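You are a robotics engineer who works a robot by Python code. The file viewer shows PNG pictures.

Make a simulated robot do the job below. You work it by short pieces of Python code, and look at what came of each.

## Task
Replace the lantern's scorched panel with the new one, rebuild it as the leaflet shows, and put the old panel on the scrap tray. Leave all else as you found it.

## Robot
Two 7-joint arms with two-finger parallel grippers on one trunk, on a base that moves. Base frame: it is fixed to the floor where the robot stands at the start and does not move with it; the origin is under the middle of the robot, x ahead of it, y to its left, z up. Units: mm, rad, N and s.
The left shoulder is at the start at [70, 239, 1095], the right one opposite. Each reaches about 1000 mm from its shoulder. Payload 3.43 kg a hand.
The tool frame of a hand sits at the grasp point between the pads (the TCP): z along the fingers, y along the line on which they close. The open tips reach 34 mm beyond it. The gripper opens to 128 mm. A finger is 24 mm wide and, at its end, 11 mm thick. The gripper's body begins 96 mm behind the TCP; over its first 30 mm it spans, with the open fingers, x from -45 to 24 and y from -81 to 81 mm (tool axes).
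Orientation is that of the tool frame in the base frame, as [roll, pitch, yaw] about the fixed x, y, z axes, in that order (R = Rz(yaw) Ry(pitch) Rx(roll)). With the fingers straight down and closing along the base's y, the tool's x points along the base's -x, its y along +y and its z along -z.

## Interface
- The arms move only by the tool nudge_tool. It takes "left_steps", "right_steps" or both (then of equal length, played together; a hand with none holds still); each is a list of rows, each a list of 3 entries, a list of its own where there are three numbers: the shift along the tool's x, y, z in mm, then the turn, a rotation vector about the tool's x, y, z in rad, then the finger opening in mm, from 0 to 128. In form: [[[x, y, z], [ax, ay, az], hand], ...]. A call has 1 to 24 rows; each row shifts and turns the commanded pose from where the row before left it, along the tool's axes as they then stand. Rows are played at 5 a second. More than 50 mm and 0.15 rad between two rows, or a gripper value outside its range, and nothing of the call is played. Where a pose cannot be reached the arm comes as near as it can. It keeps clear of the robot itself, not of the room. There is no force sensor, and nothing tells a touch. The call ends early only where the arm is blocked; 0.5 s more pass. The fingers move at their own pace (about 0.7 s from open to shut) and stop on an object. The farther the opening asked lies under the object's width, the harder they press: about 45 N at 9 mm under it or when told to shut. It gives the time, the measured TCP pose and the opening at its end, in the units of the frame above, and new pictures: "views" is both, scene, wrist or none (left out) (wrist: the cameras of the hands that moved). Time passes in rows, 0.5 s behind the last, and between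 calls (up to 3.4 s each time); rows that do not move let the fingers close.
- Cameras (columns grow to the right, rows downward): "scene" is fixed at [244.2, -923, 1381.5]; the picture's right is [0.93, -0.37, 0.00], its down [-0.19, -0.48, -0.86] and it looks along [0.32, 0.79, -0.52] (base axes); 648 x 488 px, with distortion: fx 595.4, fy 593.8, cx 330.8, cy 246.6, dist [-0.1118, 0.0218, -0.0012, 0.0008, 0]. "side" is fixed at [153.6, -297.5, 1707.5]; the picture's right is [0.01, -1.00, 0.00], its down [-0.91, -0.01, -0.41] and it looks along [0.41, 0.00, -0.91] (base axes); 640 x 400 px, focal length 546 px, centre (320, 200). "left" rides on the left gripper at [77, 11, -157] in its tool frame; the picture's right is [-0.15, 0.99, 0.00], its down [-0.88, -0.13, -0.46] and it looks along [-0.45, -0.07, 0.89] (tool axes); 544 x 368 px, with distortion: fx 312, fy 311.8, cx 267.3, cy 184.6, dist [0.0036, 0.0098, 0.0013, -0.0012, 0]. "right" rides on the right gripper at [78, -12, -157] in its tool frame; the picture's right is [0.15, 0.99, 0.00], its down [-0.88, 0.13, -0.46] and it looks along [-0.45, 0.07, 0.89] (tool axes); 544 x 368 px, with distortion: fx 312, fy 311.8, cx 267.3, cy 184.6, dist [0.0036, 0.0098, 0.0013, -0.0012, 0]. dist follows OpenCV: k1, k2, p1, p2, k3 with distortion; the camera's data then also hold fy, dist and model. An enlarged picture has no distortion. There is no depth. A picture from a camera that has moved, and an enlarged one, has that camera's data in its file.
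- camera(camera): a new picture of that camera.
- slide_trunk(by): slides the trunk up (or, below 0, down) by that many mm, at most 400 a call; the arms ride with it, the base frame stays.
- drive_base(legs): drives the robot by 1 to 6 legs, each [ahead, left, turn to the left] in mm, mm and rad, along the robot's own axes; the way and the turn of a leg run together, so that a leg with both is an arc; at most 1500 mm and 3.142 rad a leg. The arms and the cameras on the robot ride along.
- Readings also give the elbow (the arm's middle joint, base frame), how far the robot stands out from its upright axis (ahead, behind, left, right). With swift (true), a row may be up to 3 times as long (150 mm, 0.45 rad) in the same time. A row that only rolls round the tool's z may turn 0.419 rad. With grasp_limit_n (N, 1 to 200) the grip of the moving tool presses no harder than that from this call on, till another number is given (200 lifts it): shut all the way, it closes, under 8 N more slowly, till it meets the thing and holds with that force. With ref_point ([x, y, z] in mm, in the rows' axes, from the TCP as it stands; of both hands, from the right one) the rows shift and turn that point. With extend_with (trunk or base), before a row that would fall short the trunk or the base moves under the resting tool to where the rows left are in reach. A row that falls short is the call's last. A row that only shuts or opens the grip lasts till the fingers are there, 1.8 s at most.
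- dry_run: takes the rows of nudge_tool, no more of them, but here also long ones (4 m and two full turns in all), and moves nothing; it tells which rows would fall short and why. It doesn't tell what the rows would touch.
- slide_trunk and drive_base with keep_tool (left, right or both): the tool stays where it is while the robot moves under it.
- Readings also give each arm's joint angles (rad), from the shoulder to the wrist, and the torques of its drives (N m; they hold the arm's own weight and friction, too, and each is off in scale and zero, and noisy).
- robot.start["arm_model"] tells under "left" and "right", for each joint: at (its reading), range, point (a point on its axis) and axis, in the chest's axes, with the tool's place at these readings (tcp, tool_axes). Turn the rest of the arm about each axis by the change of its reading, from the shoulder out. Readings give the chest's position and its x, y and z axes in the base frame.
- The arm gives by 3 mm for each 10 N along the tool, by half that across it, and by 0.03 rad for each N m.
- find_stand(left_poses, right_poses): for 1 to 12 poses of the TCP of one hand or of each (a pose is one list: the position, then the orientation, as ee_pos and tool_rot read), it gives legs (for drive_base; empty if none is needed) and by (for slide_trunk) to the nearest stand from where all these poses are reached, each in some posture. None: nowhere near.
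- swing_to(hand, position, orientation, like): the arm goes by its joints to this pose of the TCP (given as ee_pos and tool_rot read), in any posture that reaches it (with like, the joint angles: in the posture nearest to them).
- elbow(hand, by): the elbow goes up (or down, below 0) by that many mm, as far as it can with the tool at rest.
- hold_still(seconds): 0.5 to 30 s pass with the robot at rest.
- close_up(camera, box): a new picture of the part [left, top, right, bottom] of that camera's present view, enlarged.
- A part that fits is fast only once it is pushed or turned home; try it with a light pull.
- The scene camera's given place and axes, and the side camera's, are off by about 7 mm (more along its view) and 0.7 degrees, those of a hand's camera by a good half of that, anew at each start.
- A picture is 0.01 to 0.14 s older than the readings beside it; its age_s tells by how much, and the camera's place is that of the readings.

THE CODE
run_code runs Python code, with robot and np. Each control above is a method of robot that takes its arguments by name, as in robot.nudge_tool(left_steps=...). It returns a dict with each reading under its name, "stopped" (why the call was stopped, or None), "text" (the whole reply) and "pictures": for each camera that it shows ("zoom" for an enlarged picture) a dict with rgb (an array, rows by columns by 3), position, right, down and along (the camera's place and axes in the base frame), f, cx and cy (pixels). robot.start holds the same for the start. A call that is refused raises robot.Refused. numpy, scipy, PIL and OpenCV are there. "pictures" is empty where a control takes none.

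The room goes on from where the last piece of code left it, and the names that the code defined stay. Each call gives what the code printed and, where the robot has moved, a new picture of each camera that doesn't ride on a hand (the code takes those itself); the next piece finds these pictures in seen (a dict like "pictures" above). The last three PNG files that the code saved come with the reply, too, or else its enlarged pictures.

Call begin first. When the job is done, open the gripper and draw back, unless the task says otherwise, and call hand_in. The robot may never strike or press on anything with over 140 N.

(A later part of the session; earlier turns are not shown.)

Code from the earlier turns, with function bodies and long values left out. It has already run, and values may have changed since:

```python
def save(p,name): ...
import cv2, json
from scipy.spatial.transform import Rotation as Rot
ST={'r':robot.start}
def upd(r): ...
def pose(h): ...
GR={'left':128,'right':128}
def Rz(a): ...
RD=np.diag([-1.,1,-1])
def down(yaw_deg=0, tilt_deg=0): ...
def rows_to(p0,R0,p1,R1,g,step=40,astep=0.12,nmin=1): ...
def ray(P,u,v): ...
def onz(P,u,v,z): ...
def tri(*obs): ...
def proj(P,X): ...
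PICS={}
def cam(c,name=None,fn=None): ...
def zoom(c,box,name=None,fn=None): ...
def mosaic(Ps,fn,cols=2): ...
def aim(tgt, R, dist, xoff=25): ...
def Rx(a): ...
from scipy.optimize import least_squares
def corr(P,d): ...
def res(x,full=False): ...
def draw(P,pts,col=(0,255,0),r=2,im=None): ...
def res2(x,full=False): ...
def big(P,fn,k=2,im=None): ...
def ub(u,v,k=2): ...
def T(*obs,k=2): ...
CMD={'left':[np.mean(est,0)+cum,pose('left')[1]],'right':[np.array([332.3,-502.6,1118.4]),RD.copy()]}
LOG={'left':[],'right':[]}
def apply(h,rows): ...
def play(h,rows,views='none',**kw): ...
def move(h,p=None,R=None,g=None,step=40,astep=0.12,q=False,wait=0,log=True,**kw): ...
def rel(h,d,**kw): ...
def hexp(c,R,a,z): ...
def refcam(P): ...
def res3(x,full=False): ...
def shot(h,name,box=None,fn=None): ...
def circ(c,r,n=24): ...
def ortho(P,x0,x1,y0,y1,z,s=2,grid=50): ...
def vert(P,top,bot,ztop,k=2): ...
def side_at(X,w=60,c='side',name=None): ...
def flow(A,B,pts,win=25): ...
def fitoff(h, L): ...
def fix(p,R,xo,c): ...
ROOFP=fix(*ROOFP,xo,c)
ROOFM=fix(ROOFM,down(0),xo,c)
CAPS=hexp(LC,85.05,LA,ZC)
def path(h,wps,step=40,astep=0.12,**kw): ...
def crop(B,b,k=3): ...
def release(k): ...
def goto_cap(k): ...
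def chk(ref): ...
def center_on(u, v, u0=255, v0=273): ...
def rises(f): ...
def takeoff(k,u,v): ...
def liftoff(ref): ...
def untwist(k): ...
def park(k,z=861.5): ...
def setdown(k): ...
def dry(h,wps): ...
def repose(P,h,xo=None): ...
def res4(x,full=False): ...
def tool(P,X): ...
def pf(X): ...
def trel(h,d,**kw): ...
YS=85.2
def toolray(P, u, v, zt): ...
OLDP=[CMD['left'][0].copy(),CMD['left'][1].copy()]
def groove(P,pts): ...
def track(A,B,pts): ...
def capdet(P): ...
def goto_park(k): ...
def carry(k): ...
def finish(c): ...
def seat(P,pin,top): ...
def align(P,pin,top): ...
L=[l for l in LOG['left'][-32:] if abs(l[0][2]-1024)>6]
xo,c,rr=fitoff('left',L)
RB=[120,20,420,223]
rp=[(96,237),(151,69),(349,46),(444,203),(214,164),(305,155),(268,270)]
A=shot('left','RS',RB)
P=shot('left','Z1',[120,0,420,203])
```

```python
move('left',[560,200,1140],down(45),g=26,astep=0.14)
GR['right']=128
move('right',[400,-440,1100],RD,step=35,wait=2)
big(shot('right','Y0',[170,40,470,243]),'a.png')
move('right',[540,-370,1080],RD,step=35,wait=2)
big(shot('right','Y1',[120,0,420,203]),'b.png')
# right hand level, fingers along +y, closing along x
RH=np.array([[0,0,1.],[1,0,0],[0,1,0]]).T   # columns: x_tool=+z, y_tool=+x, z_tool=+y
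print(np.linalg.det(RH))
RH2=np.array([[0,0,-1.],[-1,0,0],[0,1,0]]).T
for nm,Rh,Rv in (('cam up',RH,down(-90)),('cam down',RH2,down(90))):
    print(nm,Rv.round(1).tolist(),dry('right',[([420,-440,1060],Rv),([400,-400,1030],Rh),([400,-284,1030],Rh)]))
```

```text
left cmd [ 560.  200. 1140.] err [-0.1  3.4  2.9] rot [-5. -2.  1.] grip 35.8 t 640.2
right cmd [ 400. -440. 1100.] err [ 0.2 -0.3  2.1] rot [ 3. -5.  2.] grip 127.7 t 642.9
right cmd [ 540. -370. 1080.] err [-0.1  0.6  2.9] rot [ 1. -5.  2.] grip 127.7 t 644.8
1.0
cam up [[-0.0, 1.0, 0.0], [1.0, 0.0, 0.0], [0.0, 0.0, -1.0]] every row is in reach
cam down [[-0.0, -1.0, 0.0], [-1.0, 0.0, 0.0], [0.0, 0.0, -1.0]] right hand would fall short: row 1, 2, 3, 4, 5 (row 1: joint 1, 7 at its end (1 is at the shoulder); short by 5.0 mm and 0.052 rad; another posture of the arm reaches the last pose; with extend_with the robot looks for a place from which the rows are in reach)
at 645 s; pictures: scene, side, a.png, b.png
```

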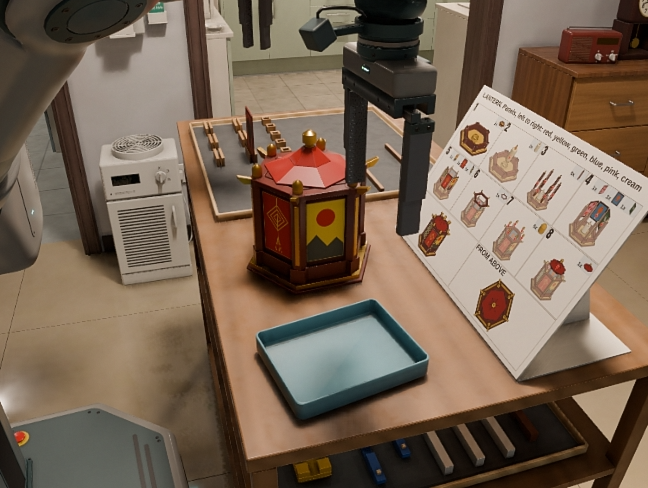

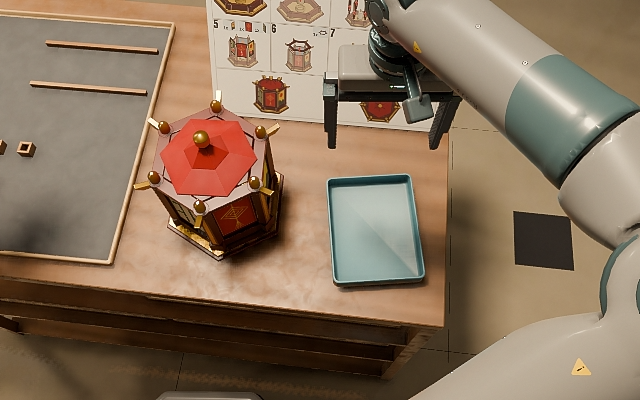

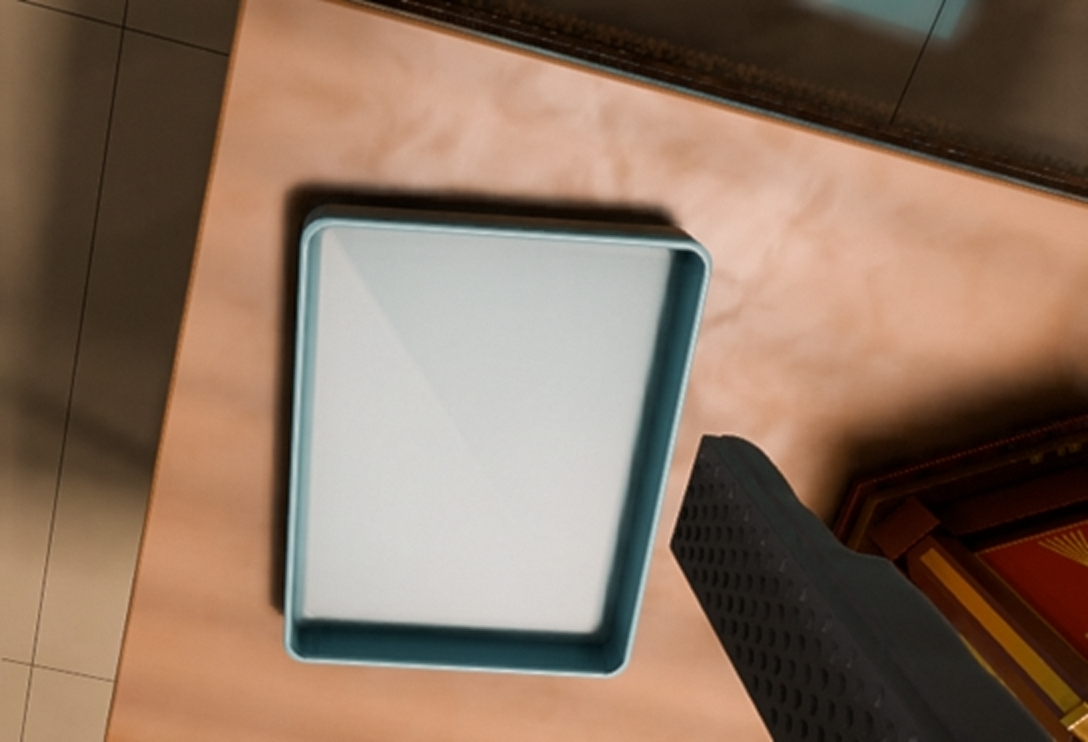

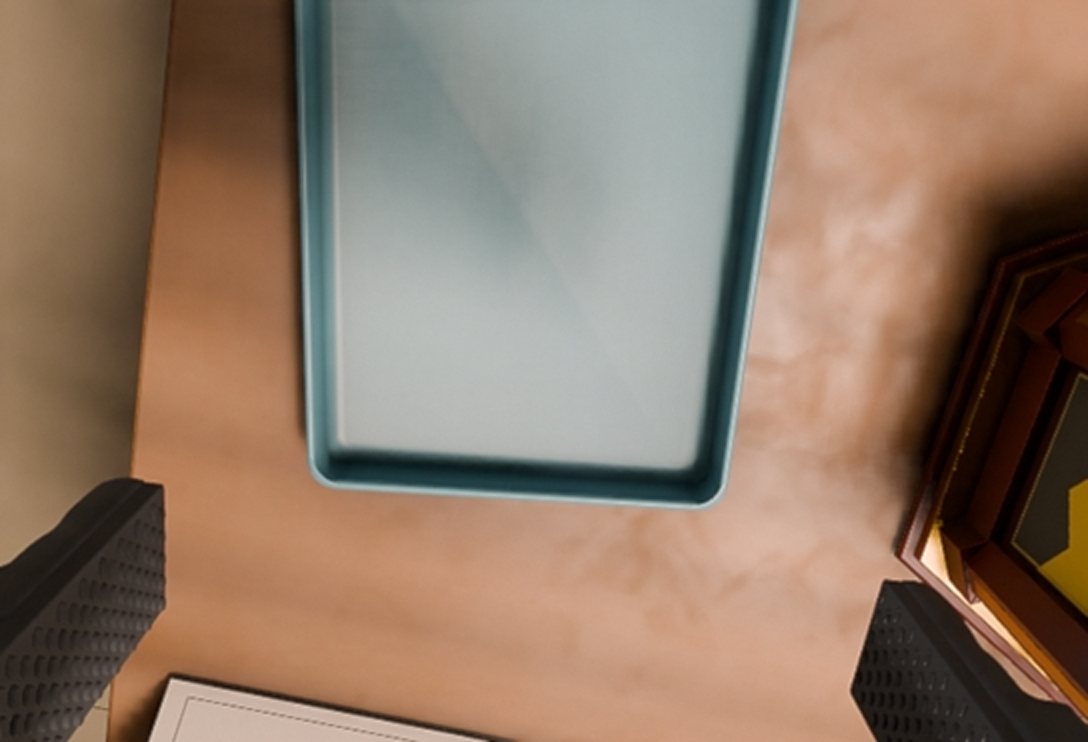

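```python
a=T(('Y0',291,657),('Y1',314,483));b=T(('Y0',624,670),('Y1',719,502));print(a,b)
zr=(a[0][2]+b[0][2])/2
TC=np.array([onz(PICS['Y0'],*ub(*uv),zr) for uv in [(291,657),(624,670),(705,246),(309,222)]]);print(TC,TC.mean(0))
print('floor',T(('Y0',597,633),('Y1',690,470)),T(('Y0',306,616),('Y1',343,447)))
print('tray yaw',np.degrees(np.arctan2(*(TC[0]+TC[1]-TC[2]-TC[3])[1::-1])))
move('right',[400,-470,1100],RD,step=35)
path('left',[([568.0,329.6,1080],down(YS))],astep=0.14)
move('left',[568.0,329.6,1010],g=30,step=25,wait=1)
A=shot('left','t',[190,45,350,153])
move('left',[568.0,329.6,954.5],step=10,wait=2)
P=shot('left','OP',[205,45,325,126]); big(P,'a.png'); save(A,'b.png')
```

```text
(array([ 592.156, -437.848,  849.162]), [0.3, 0.3]) (array([ 579.354, -293.526,  848.728]), [0.1, 0.1])
[[ 592.126 -437.62   848.945]
 [ 579.165 -293.491  848.945]
 [ 396.076 -309.624  848.945]
 [ 407.183 -452.177  848.945]] [ 493.638 -373.228  848.945]
floor (array([ 575.288, -302.198,  827.015]), [0.1, 0.1]) (array([ 585.691, -432.298,  824.039]), [0.5, 0.5])
tray yaw 4.767003424004671
right cmd [ 400. -470. 1100.] err [-0.2  1.2  0.8] rot [ 4. -6.  3.] grip 127.7 t 646.3
left cmd [ 568.   329.6 1080. ] err [-1.3  1.8  1.5] rot [-0. -1. -1.] grip 25.7 t 648.8 [19.33, -9.47, 8.65, -2.05, 0.2, -0.23, -0.02]
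left cmd [ 568.   329.6 1010. ] err [-0.6  0.8  0.6] rot [-0. -1. -1.] grip 29.4 t 650.1
left cmd [568.  329.6 954.5] err [-0.4  0.4  0.6] rot [-0. -1. -1.] grip 29.4 t 651.8
at 652 s; pictures: scene, side, a.png, b.png
```

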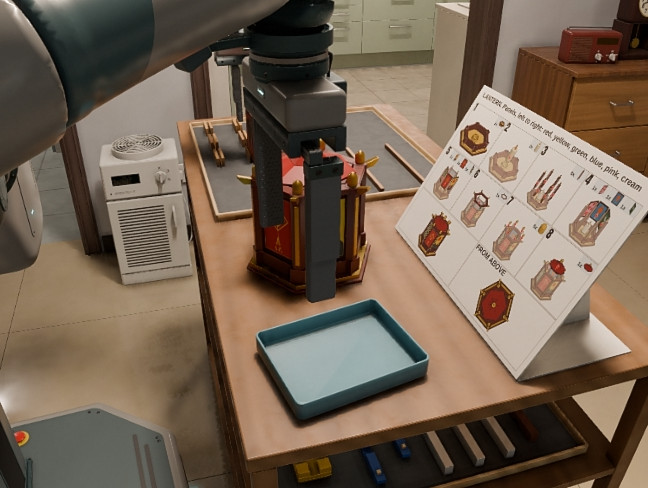

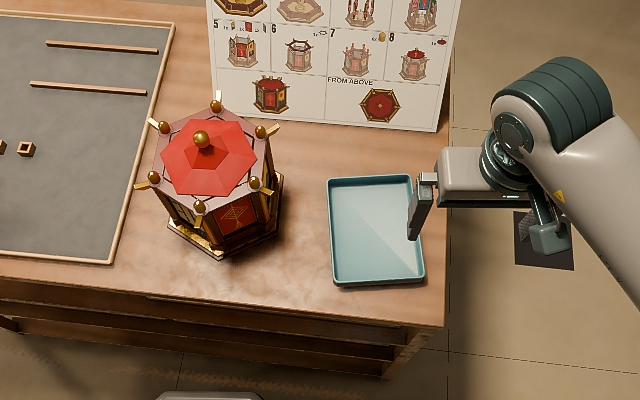

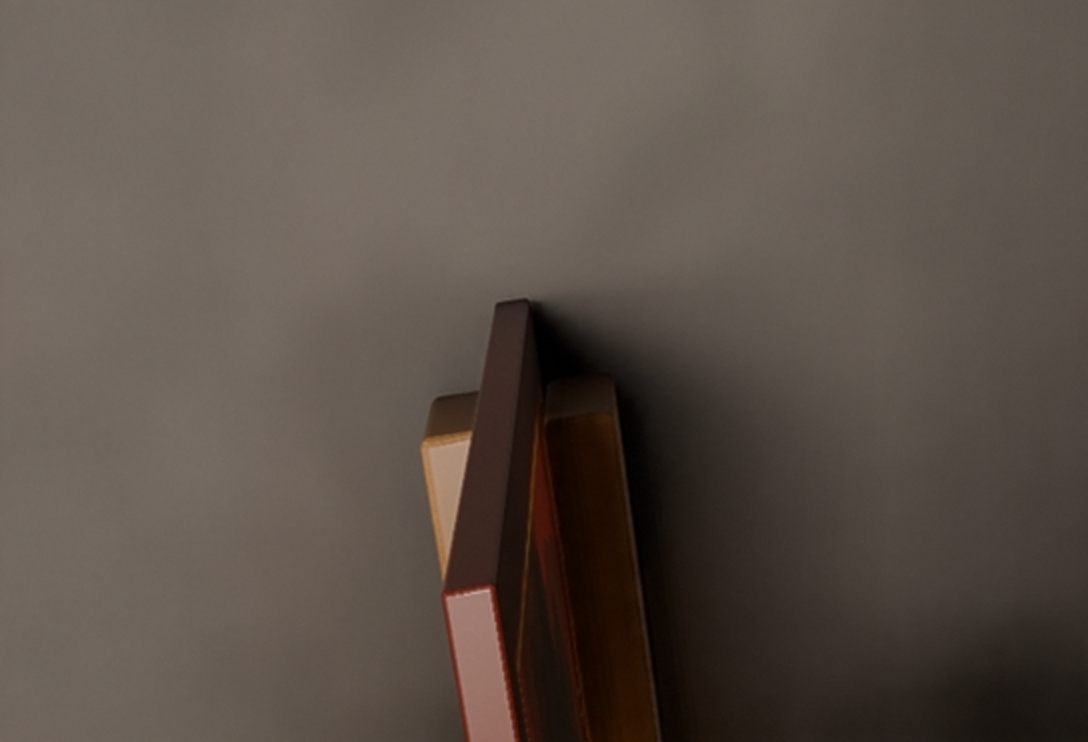

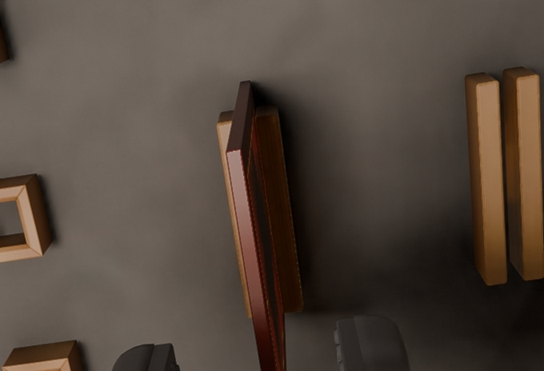

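```python
move('left',g=8,wait=2,q=True); move('left',g=0,wait=3,grasp_limit_n=40)
rel('left',[0,0,30],step=5,q=True); rel('left',[0,0,160],step=25,q=True)
L=LOG['right'][-5:]; xr,c,rr=fitoff('right',L); print(xr[:3],xr[3:]*1000); CMD['right']=fix(*CMD['right'],xr,c)
GR['right']=100
wr=[([400,-470,1070],down(-90)),([380,-440,1032],RH)]
print(dry('right',wr+[([380,-281,1032],RH)]))
wl=[([400,150,1150],down(0)),([380,-250,1150],down(0)),([380,-250,1110],down(0))]
print(dry('left',wl))
```

```text
left cmd [568.  329.6 954.5] err [0.1 1.  1.2] rot [ 2.  1. -3.] grip 1.9 t 654.2
[-1.048  0.489  2.612] [ 2.696 -2.94   3.   ]
every row is in reach
every row is in reach
at 659 s; pictures: scene, side
```

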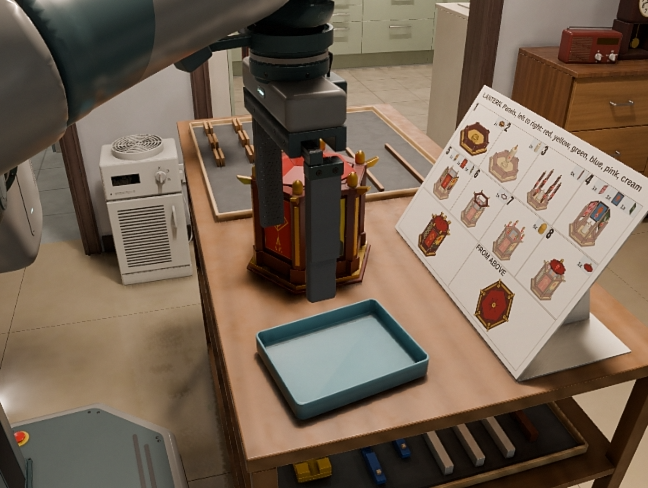

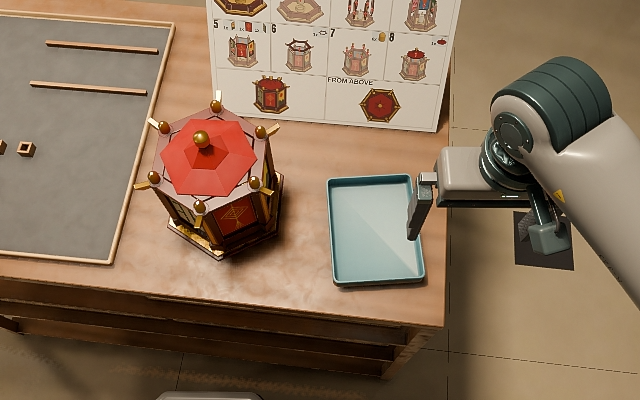

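```python
path('right',wr,step=30,astep=0.12)
print(ST['r']['right_elbow'],ST['r']['stands out'])
path('left',wl,step=30,astep=0.12)
move('right',[380,-330,1034],RH,step=20,wait=2)
big(shot('right','H0',[150,40,390,202]),'a.png')
big(shot('left','H1',[150,30,390,192]),'b.png')
```

```text
right cmd [ 380. -440. 1032.] err [-0.2  1.   1.2] rot [-2. -2. -0.] grip 99.5 t 666.0 [6.88, 18.96, 8.61, -1.16, 1.01, 0.33, 0.07]
[57.5, -664.2, 1141.3] [633.0, 299.0, 614.0, 748.0]
left cmd [ 380. -250. 1110.] err [-0.5 -1.  -0.1] rot [ 1. -2.  3.] grip 1.9 t 673.1 [17.5, 10.82, 6.34, -3.88, 0.16, -0.22, -0.05]
right cmd [ 380. -330. 1034.] err [ 0.8  0.5 -0.7] rot [-5. -1. -1.] grip 99.5 t 674.8
at 675 s; pictures: scene, side, a.png, b.png
```

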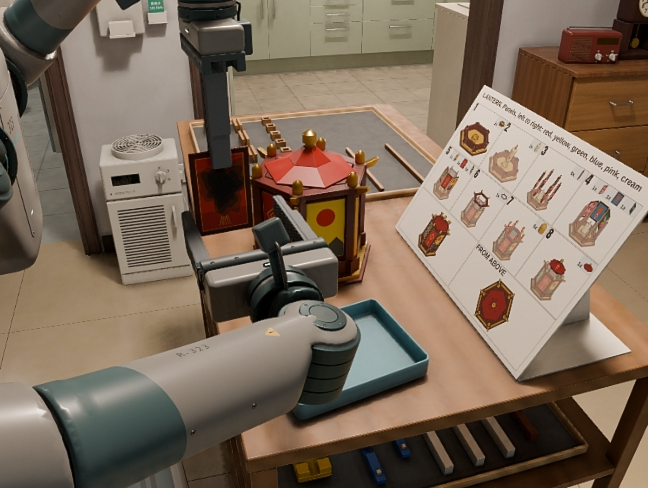

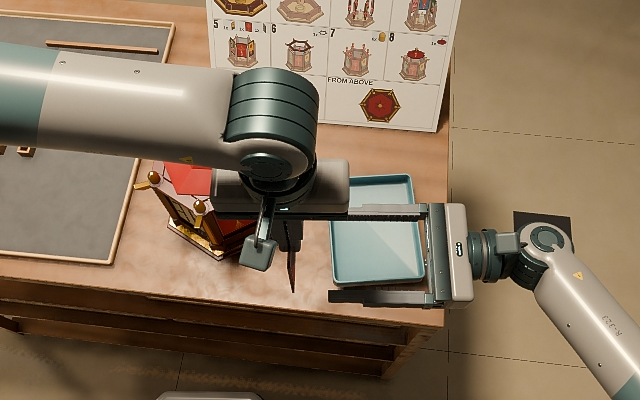

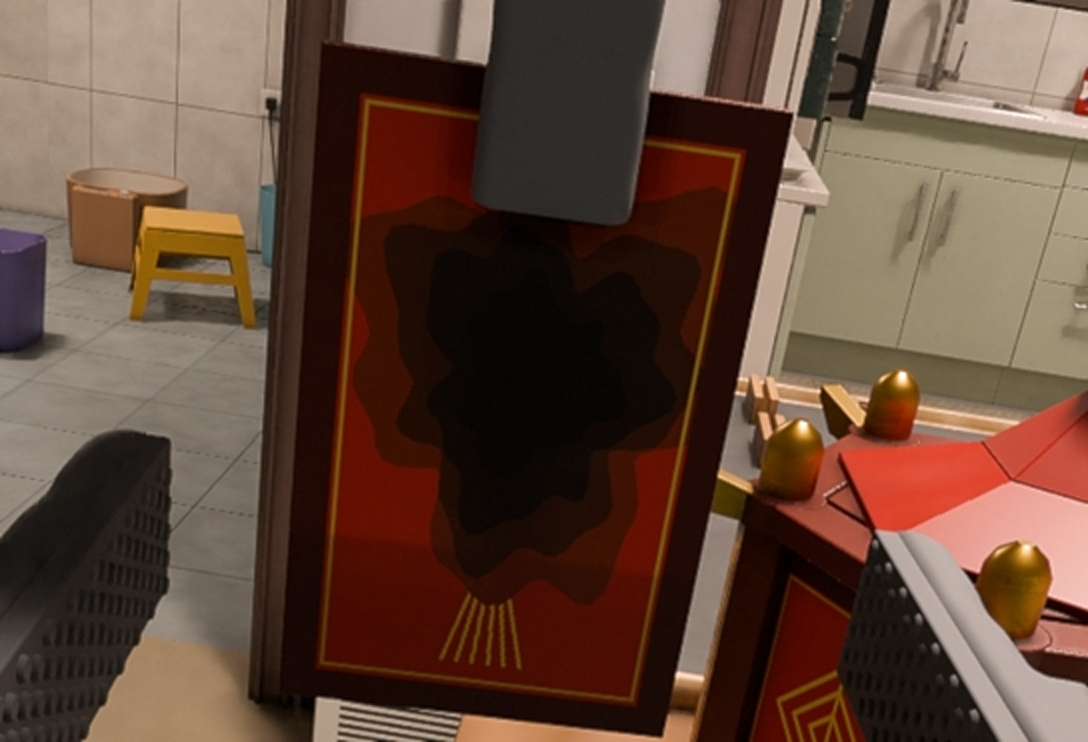

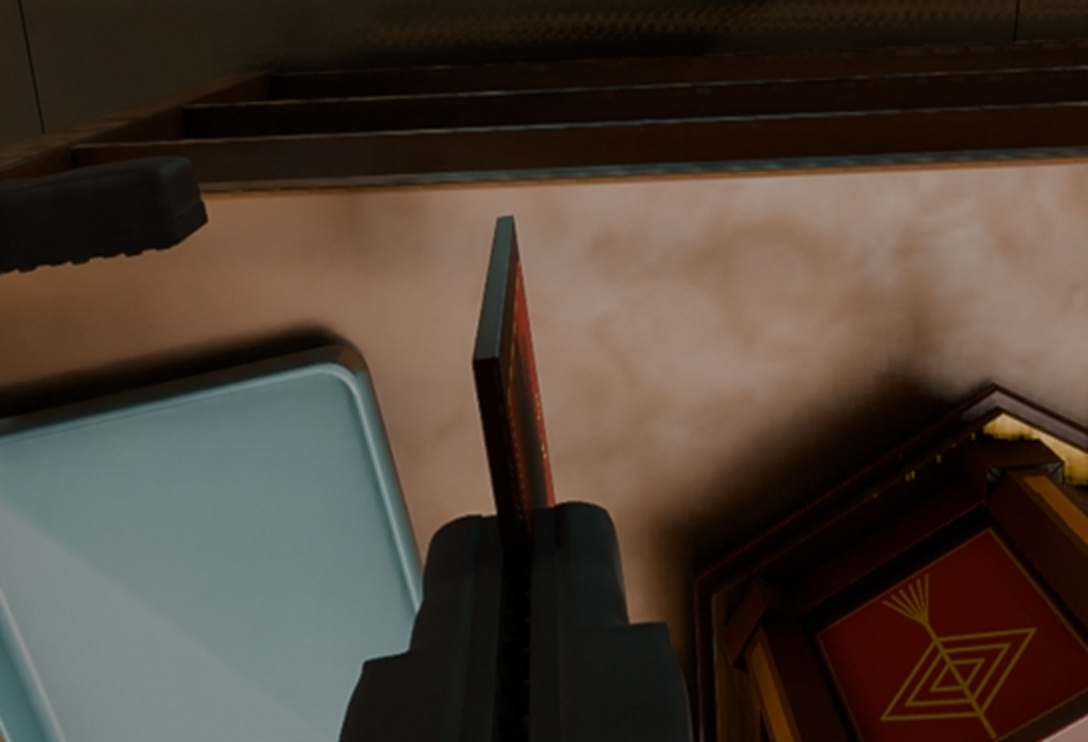

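```python
P=PICS['H0']
uv=np.array([ub(*p) for p in [(322,42),(793,112),(662,737),(281,692)]])
loc=np.array([[-36.85,0,58.5],[36.85,0,58.5],[36.85,0,-58.5],[-36.85,0,-58.5]])
f=lambda x:np.r_[(proj(P,x[:3]+Rot.from_rotvec(x[3:]).apply(loc))-uv).ravel(),x[3:]/0.01]
s5=least_squares(f,[380,-251.5,1039,0,0,0],x_scale='jac'); print(s5.x,s5.fun.round(1)); t=tool(P,s5.x[:3]); print('near face centre in tool',t)
p=CMD['right'][0]+RH@np.array([t[0]-3,t[1],t[2]-28.0])
move('right',p-[0,15,0],step=12,q=True); move('right',p,step=4,wait=2)
big(shot('left','H2',[205,45,325,126]),'a.png')
big(shot('right','H3',[150,60,390,222]),'b.png')
```

```text
[ 378.975 -247.958 1037.751    0.018   -0.001   -0.001] [ 1.2 -0.5 -1.  -1.  -1.5  0.8  1.2  1.   1.8 -0.1 -0.1]
near face centre in tool [ 4.121 -1.87  81.558]
right cmd [ 378.1 -276.4 1035.1] err [ 0.6  0.2 -0. ] rot [-4. -1. -2.] grip 99.5 t 677.8
at 678 s; pictures: scene, side, a.png, b.png
```

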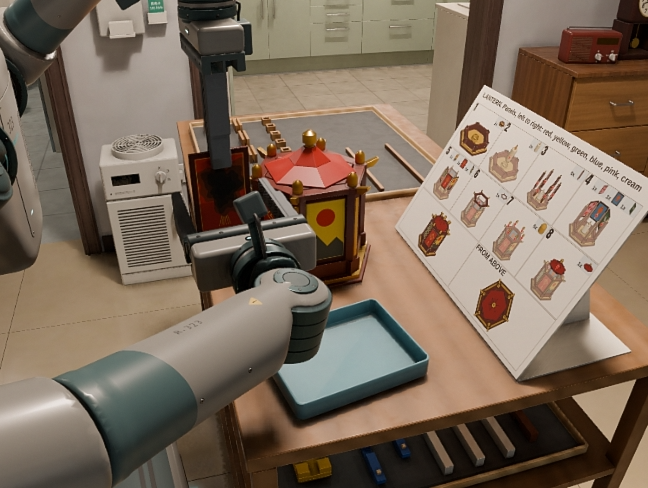

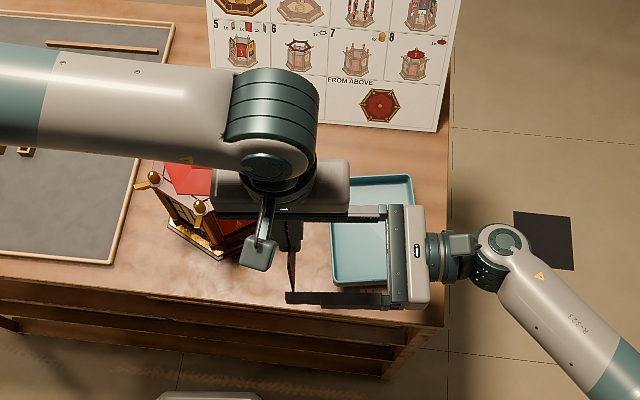

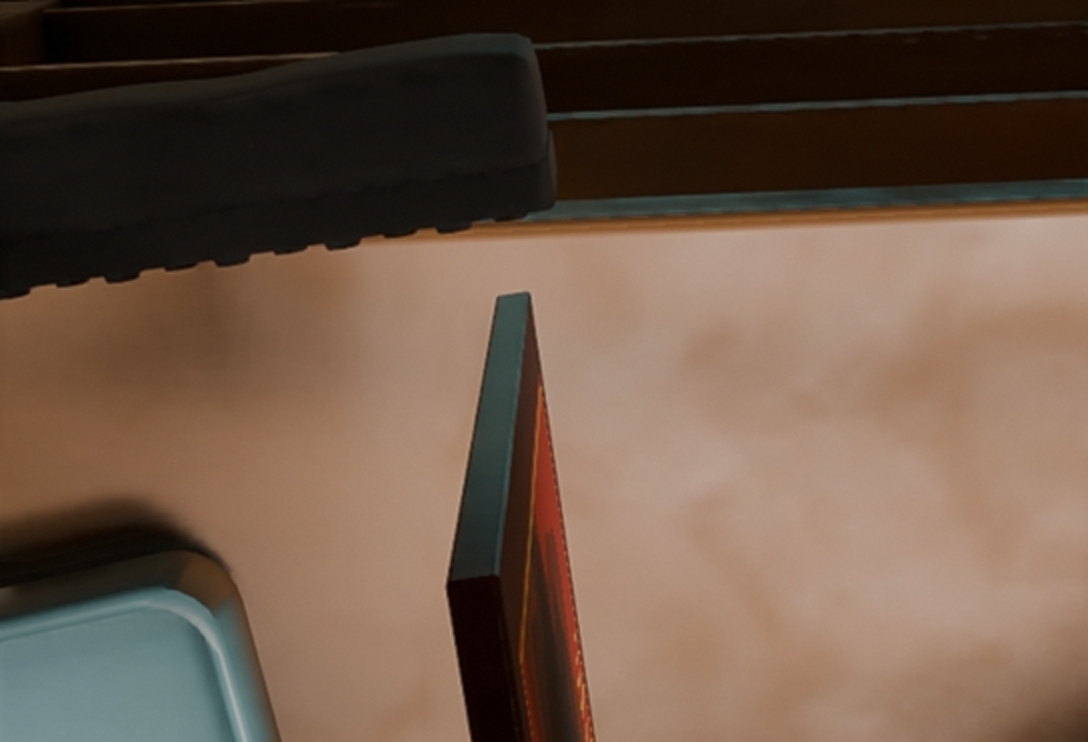

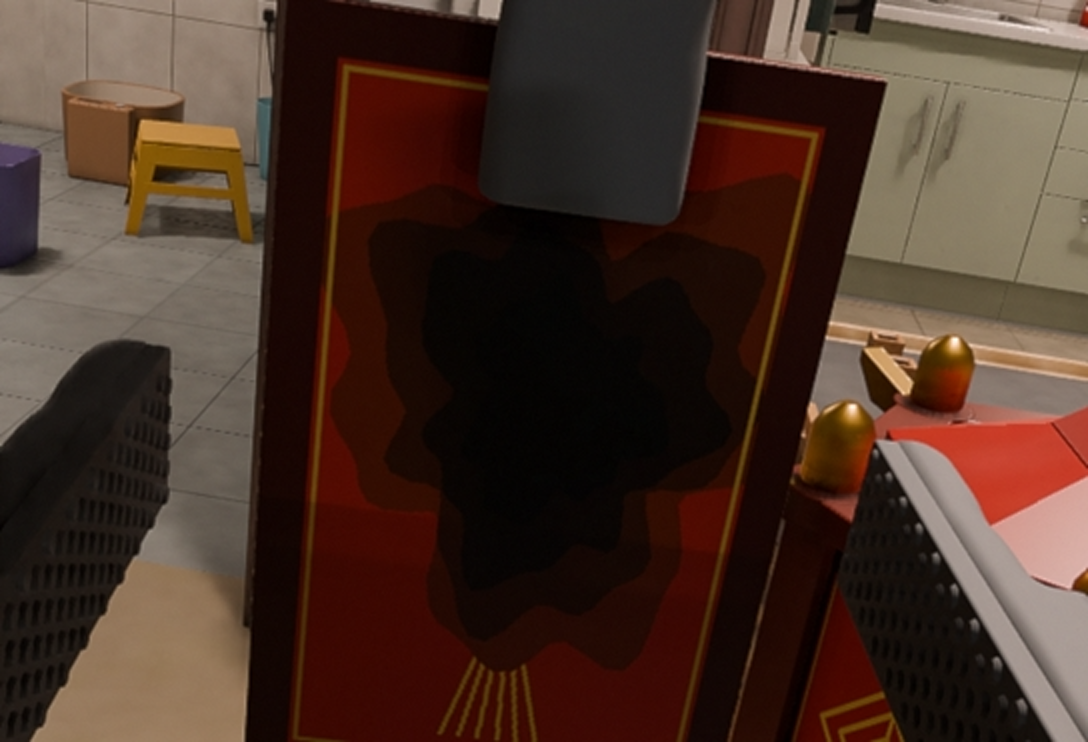

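```python
P=PICS['H2']; a=toolray(P,*ub(549,162),63);b=toolray(P,*ub(555,205),87); print(a,b, toolray(P,*ub(513,293),129.4))
dy=4.8-(a[1]+b[1])/2; dx=(a[0]+b[0])/2
print(dy,dx)
# near pad is at left-tool x=dx; centred means 38.2+(49.75-36.85)+1
rel('right',[dx-52.1,dy,0],wait=1)
move('right',g=82,wait=2,q=True)
move('right',g=0,wait=6,grasp_limit_n=20)
mosaic([shot('left','H4',[205,45,325,126]),shot('right','H5',[150,60,390,222])],'a.png')
```

```text
[55.972  6.816 63.   ] [50.262  6.208 87.   ] [ 38.1    -0.055 129.4  ]
-1.711872143601517 53.11707862974232
right cmd [ 379.1 -278.2 1035.1] err [ 0.4 -0.1  0.6] rot [-5. -2. -1.] grip 99.5 t 678.4
right cmd [ 379.1 -278.2 1035.1] err [ 0.1 -1.  -0.7] rot [-0. -0. -0.] grip 73.3 t 681.4
at 681 s; pictures: scene, side, a.png
```

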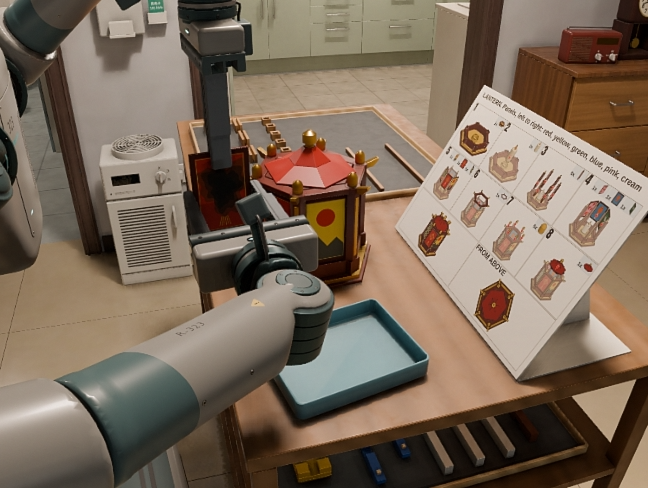

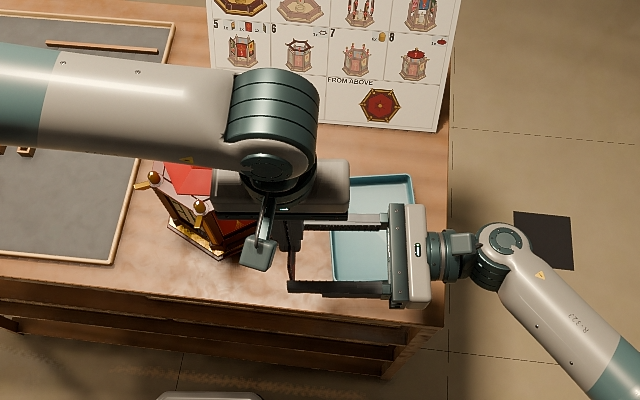

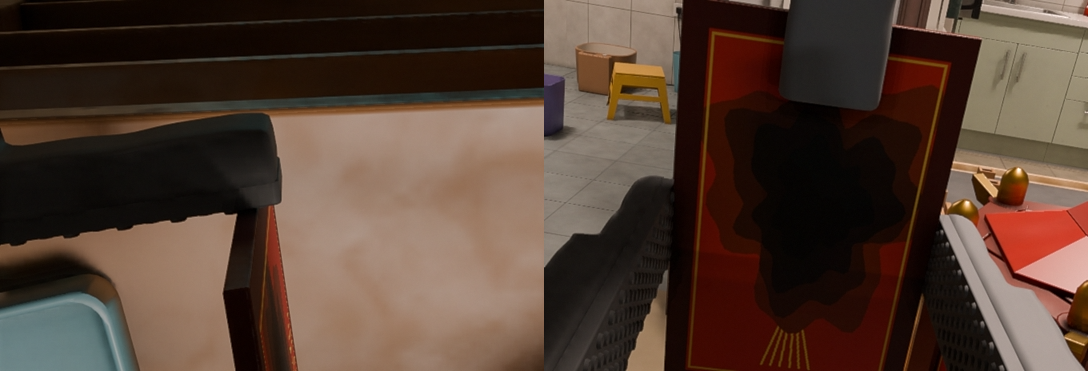

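```python
move('left',g=30,wait=3)
A=shot('right','H6',[150,60,390,222])
rel('left',[0,0,55],step=12,q=True)
path('left',[([400,150,1170],down(0)),([430,280,1160],down(0))],step=35)
TY=4.8; TCX=TC.mean(0)[:2]
w=[([400,-400,1035],RH),([440,-410,1020],down(-90)),([TCX[0],TCX[1]-20,1000],down(TY)),([*TCX,930],down(TY))]
print(dry('right',w+[([*TCX,862],down(TY))]))
path('right',w[:1],step=25)
B=shot('right','H7',[150,60,390,222])
mosaic([A,B],'a.png')
```

```text
left cmd [ 380. -250. 1110.] err [-0.3 -0.1 -0.8] rot [ 5. -3.  3.] grip 30.2 t 682.6
left cmd [ 430.  280. 1160.] err [-0.5  0.5  0.7] rot [-1. -1.  2.] grip 30.2 t 687.8 [16.26, -9.09, 6.44, -2.97, 0.13, -0.04, -0.01]
every row is in reach
right cmd [ 400. -400. 1035.] err [ 0.6  0.  -1.2] rot [-0.  2. -0.] grip 73.3 t 689.3 [7.98, 18.56, 8.88, -1.44, 1.11, 0.26, 0.14]
at 689 s; pictures: scene, side, a.png
```

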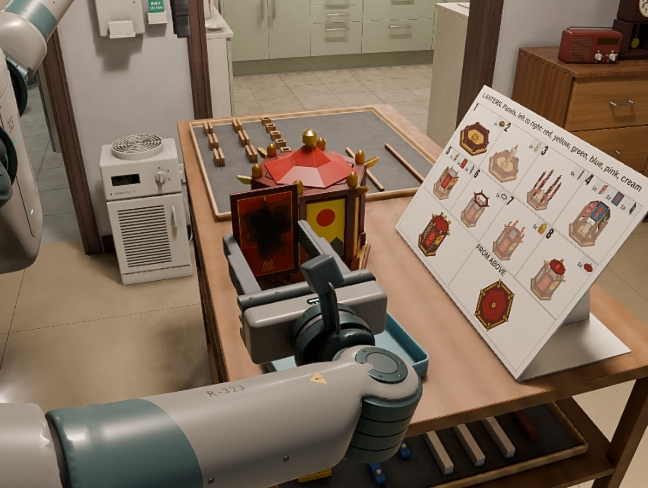

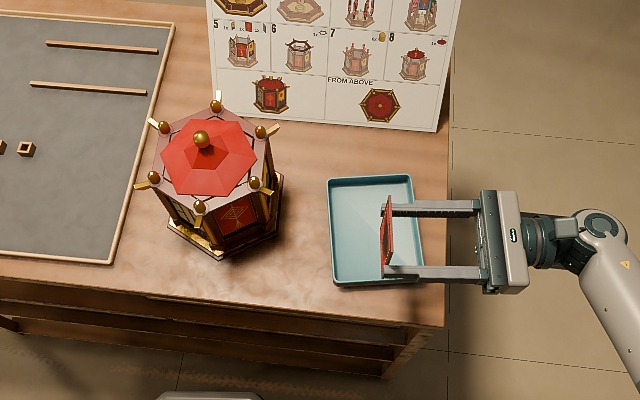

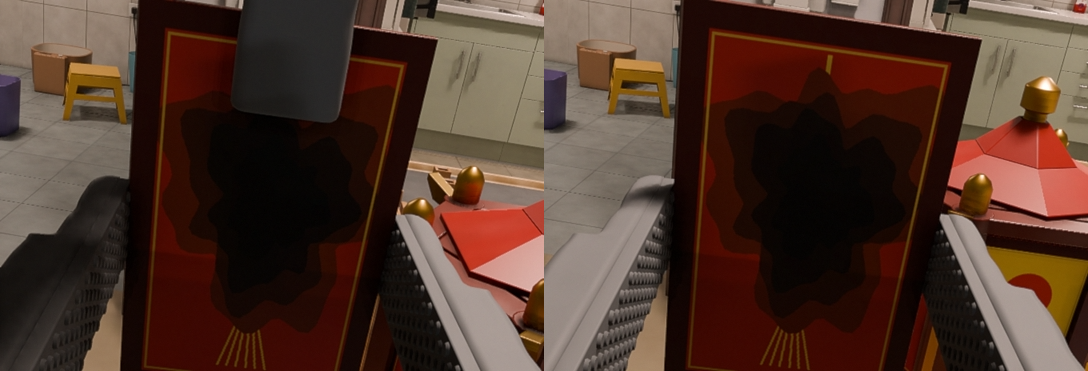

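```python
path('right',w[1:],step=25,astep=0.1)
A=shot('right','Y2','full')
r=move('right',[*TCX,875],step=12,wait=1); print(r['right_joint torques'])
ims=[A,shot('right','Y3','full')]
for z in (866,863,861.5):
    r=move('right',[*TCX,z],step=3,wait=1,log=False); print(r['right_joint torques'])
mosaic(ims+[shot('right','Y4','full'),zoom('scene',[255,290,435,425])],'a.png')
```

```text
right cmd [ 493.6 -373.2  930. ] err [-0.   0.1 -0.9] rot [-3.  1. -0.] grip 73.3 t 698.2 [17.16, -0.07, 8.35, -1.75, -0.05, -0.21, 0.04]
right cmd [ 493.6 -373.2  875. ] err [ 0.2 -1.4 -0.2] rot [-3.  1. -1.] grip 73.3 t 699.8
[16.84, 1.78, 8.05, -0.64, -0.11, -0.17, 0.11]
right cmd [ 493.6 -373.2  866. ] err [0.9 0.2 0. ] rot [-3.  1. -1.] grip 73.3 t 700.7
[16.63, 2.25, 8.38, -0.42, -0.09, -0.2, 0.04]
right cmd [ 493.6 -373.2  863. ] err [-0.  -1.1  0.6] rot [-1.  1. -1.] grip 73.3 t 701.2
[17.04, 2.22, 8.38, 0.02, -0.09, -0.18, 0.06]
right cmd [ 493.6 -373.2  861.5] err [ 1.2 -1.   0.7] rot [-3.  1. -1.] grip 73.3 t 701.7
[16.8, 2.08, 8.63, -0.43, -0.14, -0.17, 0.09]
at 702 s; pictures: scene, side, a.png
```

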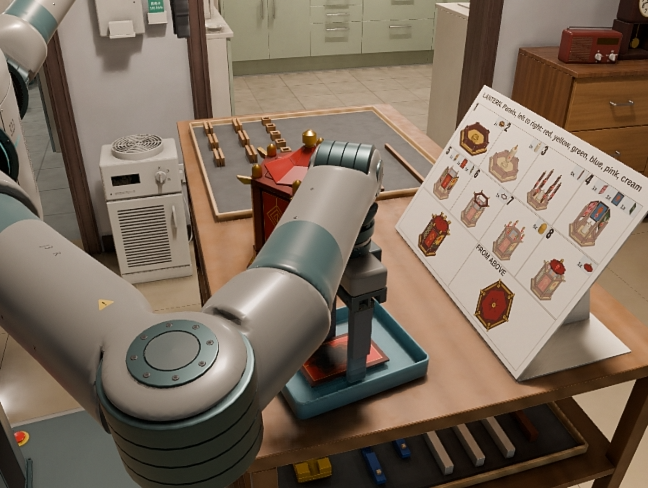

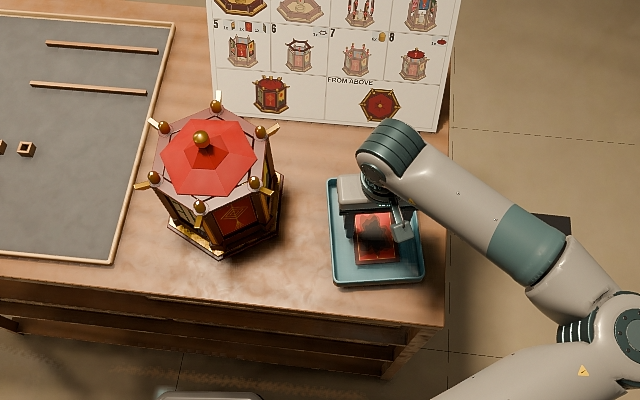

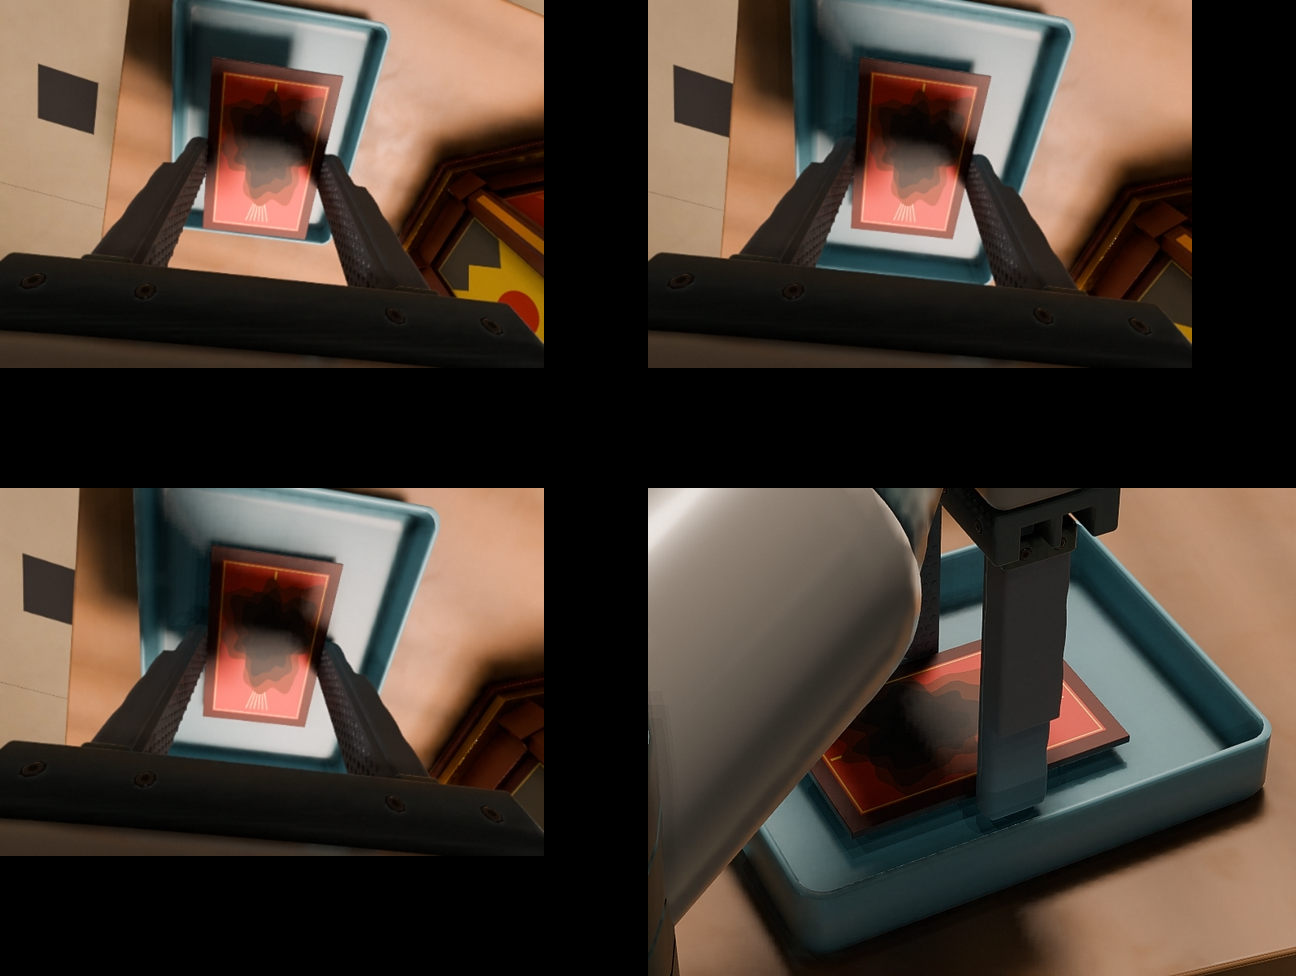

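```python
t0=16.85
for z in (860.3,859.2,858.1,857):
    r=move('right',[*TCX,z],step=2,wait=1,log=False); tq=r['right_joint torques']; print(tq)
    if tq[0]<t0-0.9 and tq[2]<7.9: break
rel('right',[0,0,1.0],q=True,log=False)
move('right',g=84,wait=4)
A=shot('right','t','full')
rel('right',[0,0,40],step=10,q=True)
move('right',[TCX[0],TCX[1]-15,1000],g=100,step=25)
B=shot('right','t','full')
path('right',[([400,-470,1100],RD),([260,-530,1118],RD)],step=35)
move('right',g=128,wait=3,q=True,grasp_limit_n=200); move('left',g=128,wait=5,q=True,grasp_limit_n=200)
mosaic([A,B,zoom('scene',[245,285,440,432]),zoom('side',[290,160,470,300])],'a.png')
mosaic([zoom('scene',[225,120,400,305]),zoom('side',[110,85,310,270])],'b.png')
```

```text
right cmd [ 493.6 -373.2  860.3] err [ 0.4 -0.7  0.5] rot [-3.  1. -1.] grip 73.3 t 702.2
[17.21, 2.32, 8.28, -0.38, -0.09, -0.19, 0.1]
right cmd [ 493.6 -373.2  859.2] err [ 1.6 -1.6 -1.9] rot [-1.  1. -1.] grip 73.3 t 703.1
[17.0, 1.78, 8.77, -0.41, -0.05, -0.11, 0.11]
right cmd [ 493.6 -373.2  858.1] err [-0.3 -0.8  0.5] rot [-1.  1. -1.] grip 73.3 t 703.7
[17.37, 1.8, 7.8, -0.59, -0.06, -0.17, 0.1]
right cmd [ 493.6 -373.2  857. ] err [-0.3 -0.8  1.5] rot [-1. -1. -1.] grip 73.3 t 704.1
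[15.91, 1.83, 8.07, -0.39, 0.14, -0.22, -0.02]
right cmd [ 493.6 -373.2  858. ] err [-0.3 -0.7  0.6] rot [-1.  1. -1.] grip 83.5 t 705.9
right cmd [ 493.6 -388.2 1000. ] err [ 0.8 -0.5 -0.3] rot [-1.  3. -2.] grip 99.6 t 708.7
right cmd [ 260. -530. 1118.] err [ 97.3  42.1 -12.5] rot [ 7.  4. -1.] grip 99.6 t 711.0 [8.97, -21.84, 6.61, -3.35, 0.07, -0.02, 0.11]
at 714 s; pictures: scene, side, a.png, b.png
```

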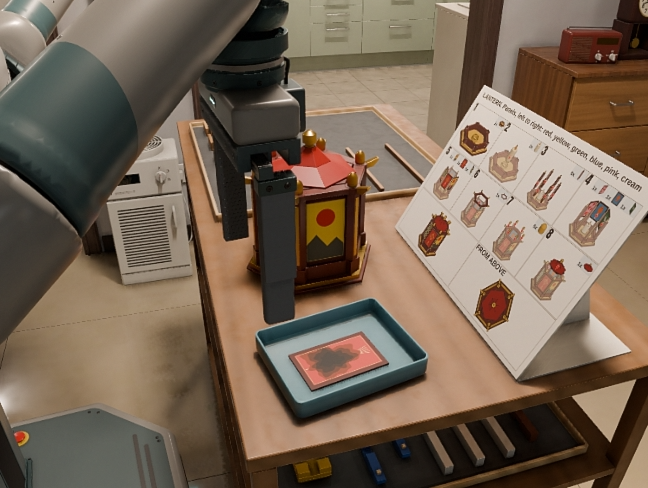

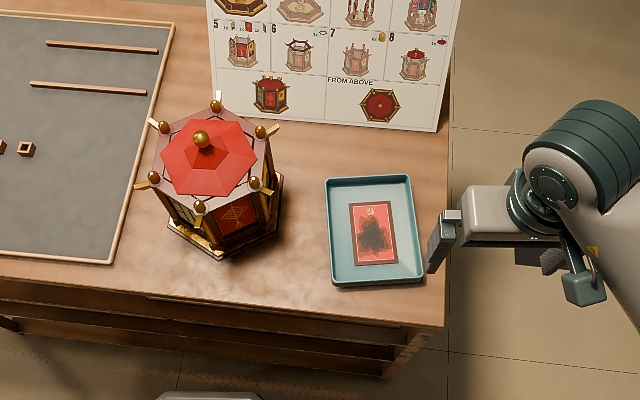

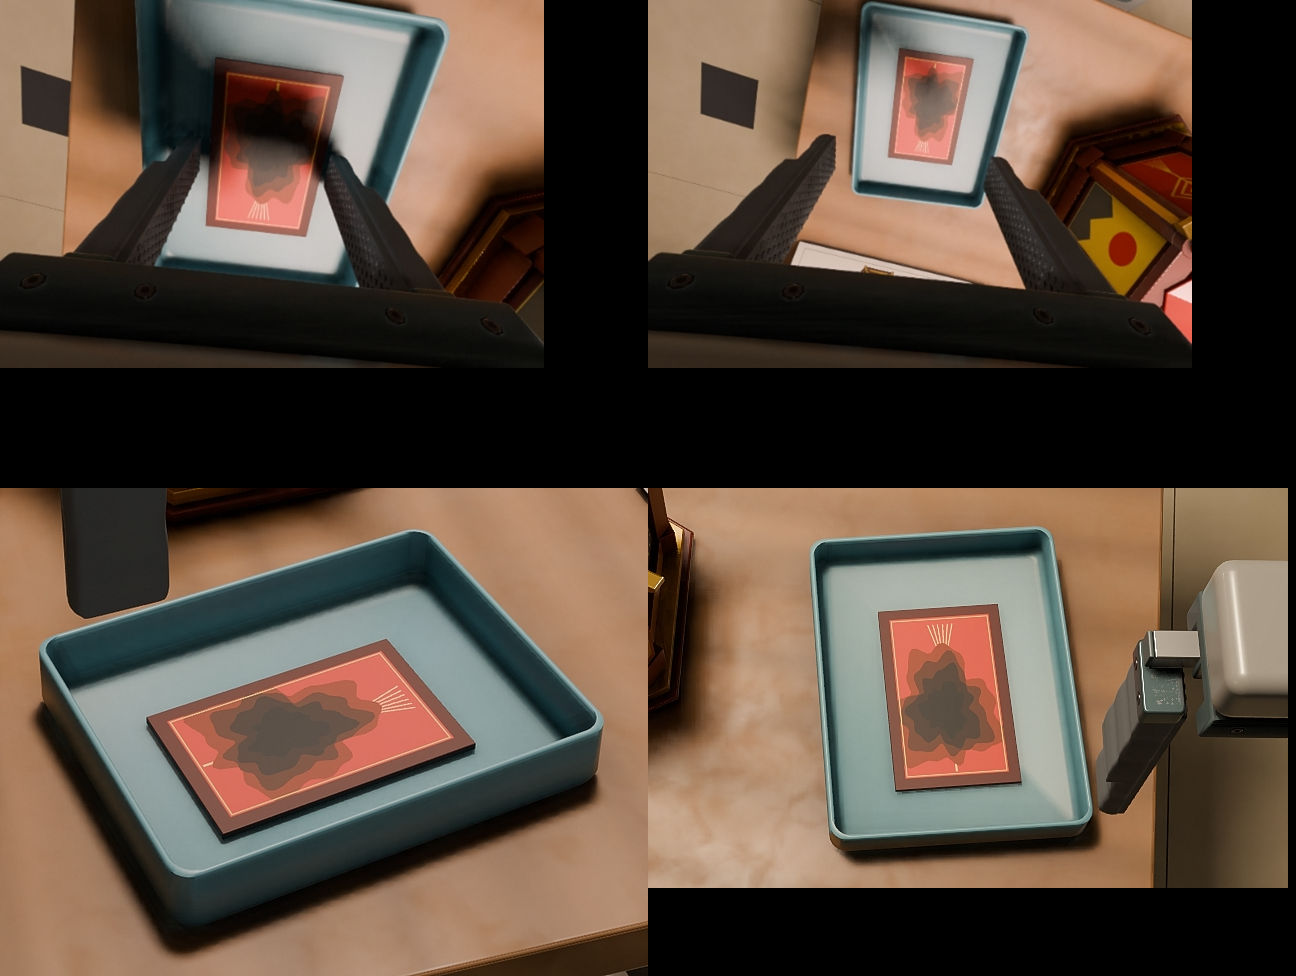

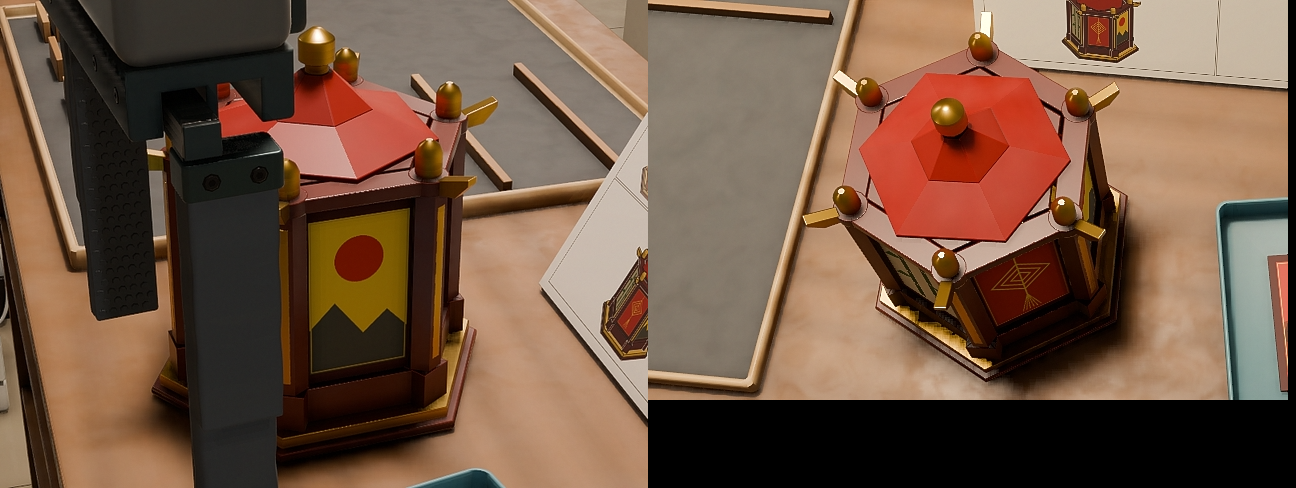

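```python
print(ST['r']['text'])
r=upd(robot.hold_still(seconds=0.5)); print(r['right_joint angles'],r['right_joint torques'],r['right_ee_pos'])
```

```text
clock: 714.1
left_ee_pos: [429.8, 280.4, 1160.6]
left_tool_rot: [3.137, -0.002, -3.136]
left_gripper_width: 127.9
left_joint angles: [2.307, 0.93, -1.616, 2.018, -0.923, 1.859, -1.965]
left_joint torques: [16.05, -8.78, 6.74, -2.98, 0.19, -0.13, -0.04]
left_elbow: [279.5, 563.7, 1282.4]
right_ee_pos: [357.0, -487.1, 1105.8]
right_tool_rot: [3.14, 0.003, 3.141]
right_gripper_width: 127.1
right_joint angles: [2.939, 1.414, -2.297, 2.082, -1.084, 2.019, -2.431]
right_joint torques: [8.64, -21.83, 6.24, -3.49, -0.04, -0.08, 0.05]
right_elbow: [107.3, -657.4, 1178.5]
left joints allow a turn about the tool's z of: [1.047, -5.411]
trunk travel left (down, up): [-576.0, 364.0]
robot x, y, heading: [3.2, -1.9, 0.002]
stands out: [481.0, 299.0, 634.0, 737.0]
chest position: [3.0, -2.1, 1097.1]
chest axes: [[1.0, 0.0, -0.0025], [0.0, 1.0, 0.0007], [0.0025, -0.0007, 1.0]]
[2.939, 1.414, -2.297, 2.082, -1.084, 2.019, -2.431] [8.52, -21.72, 6.43, -3.82, -0.01, -0.13, 0.03] [357.0, -487.1, 1105.8]
at 715 s; pictures: scene, side
```

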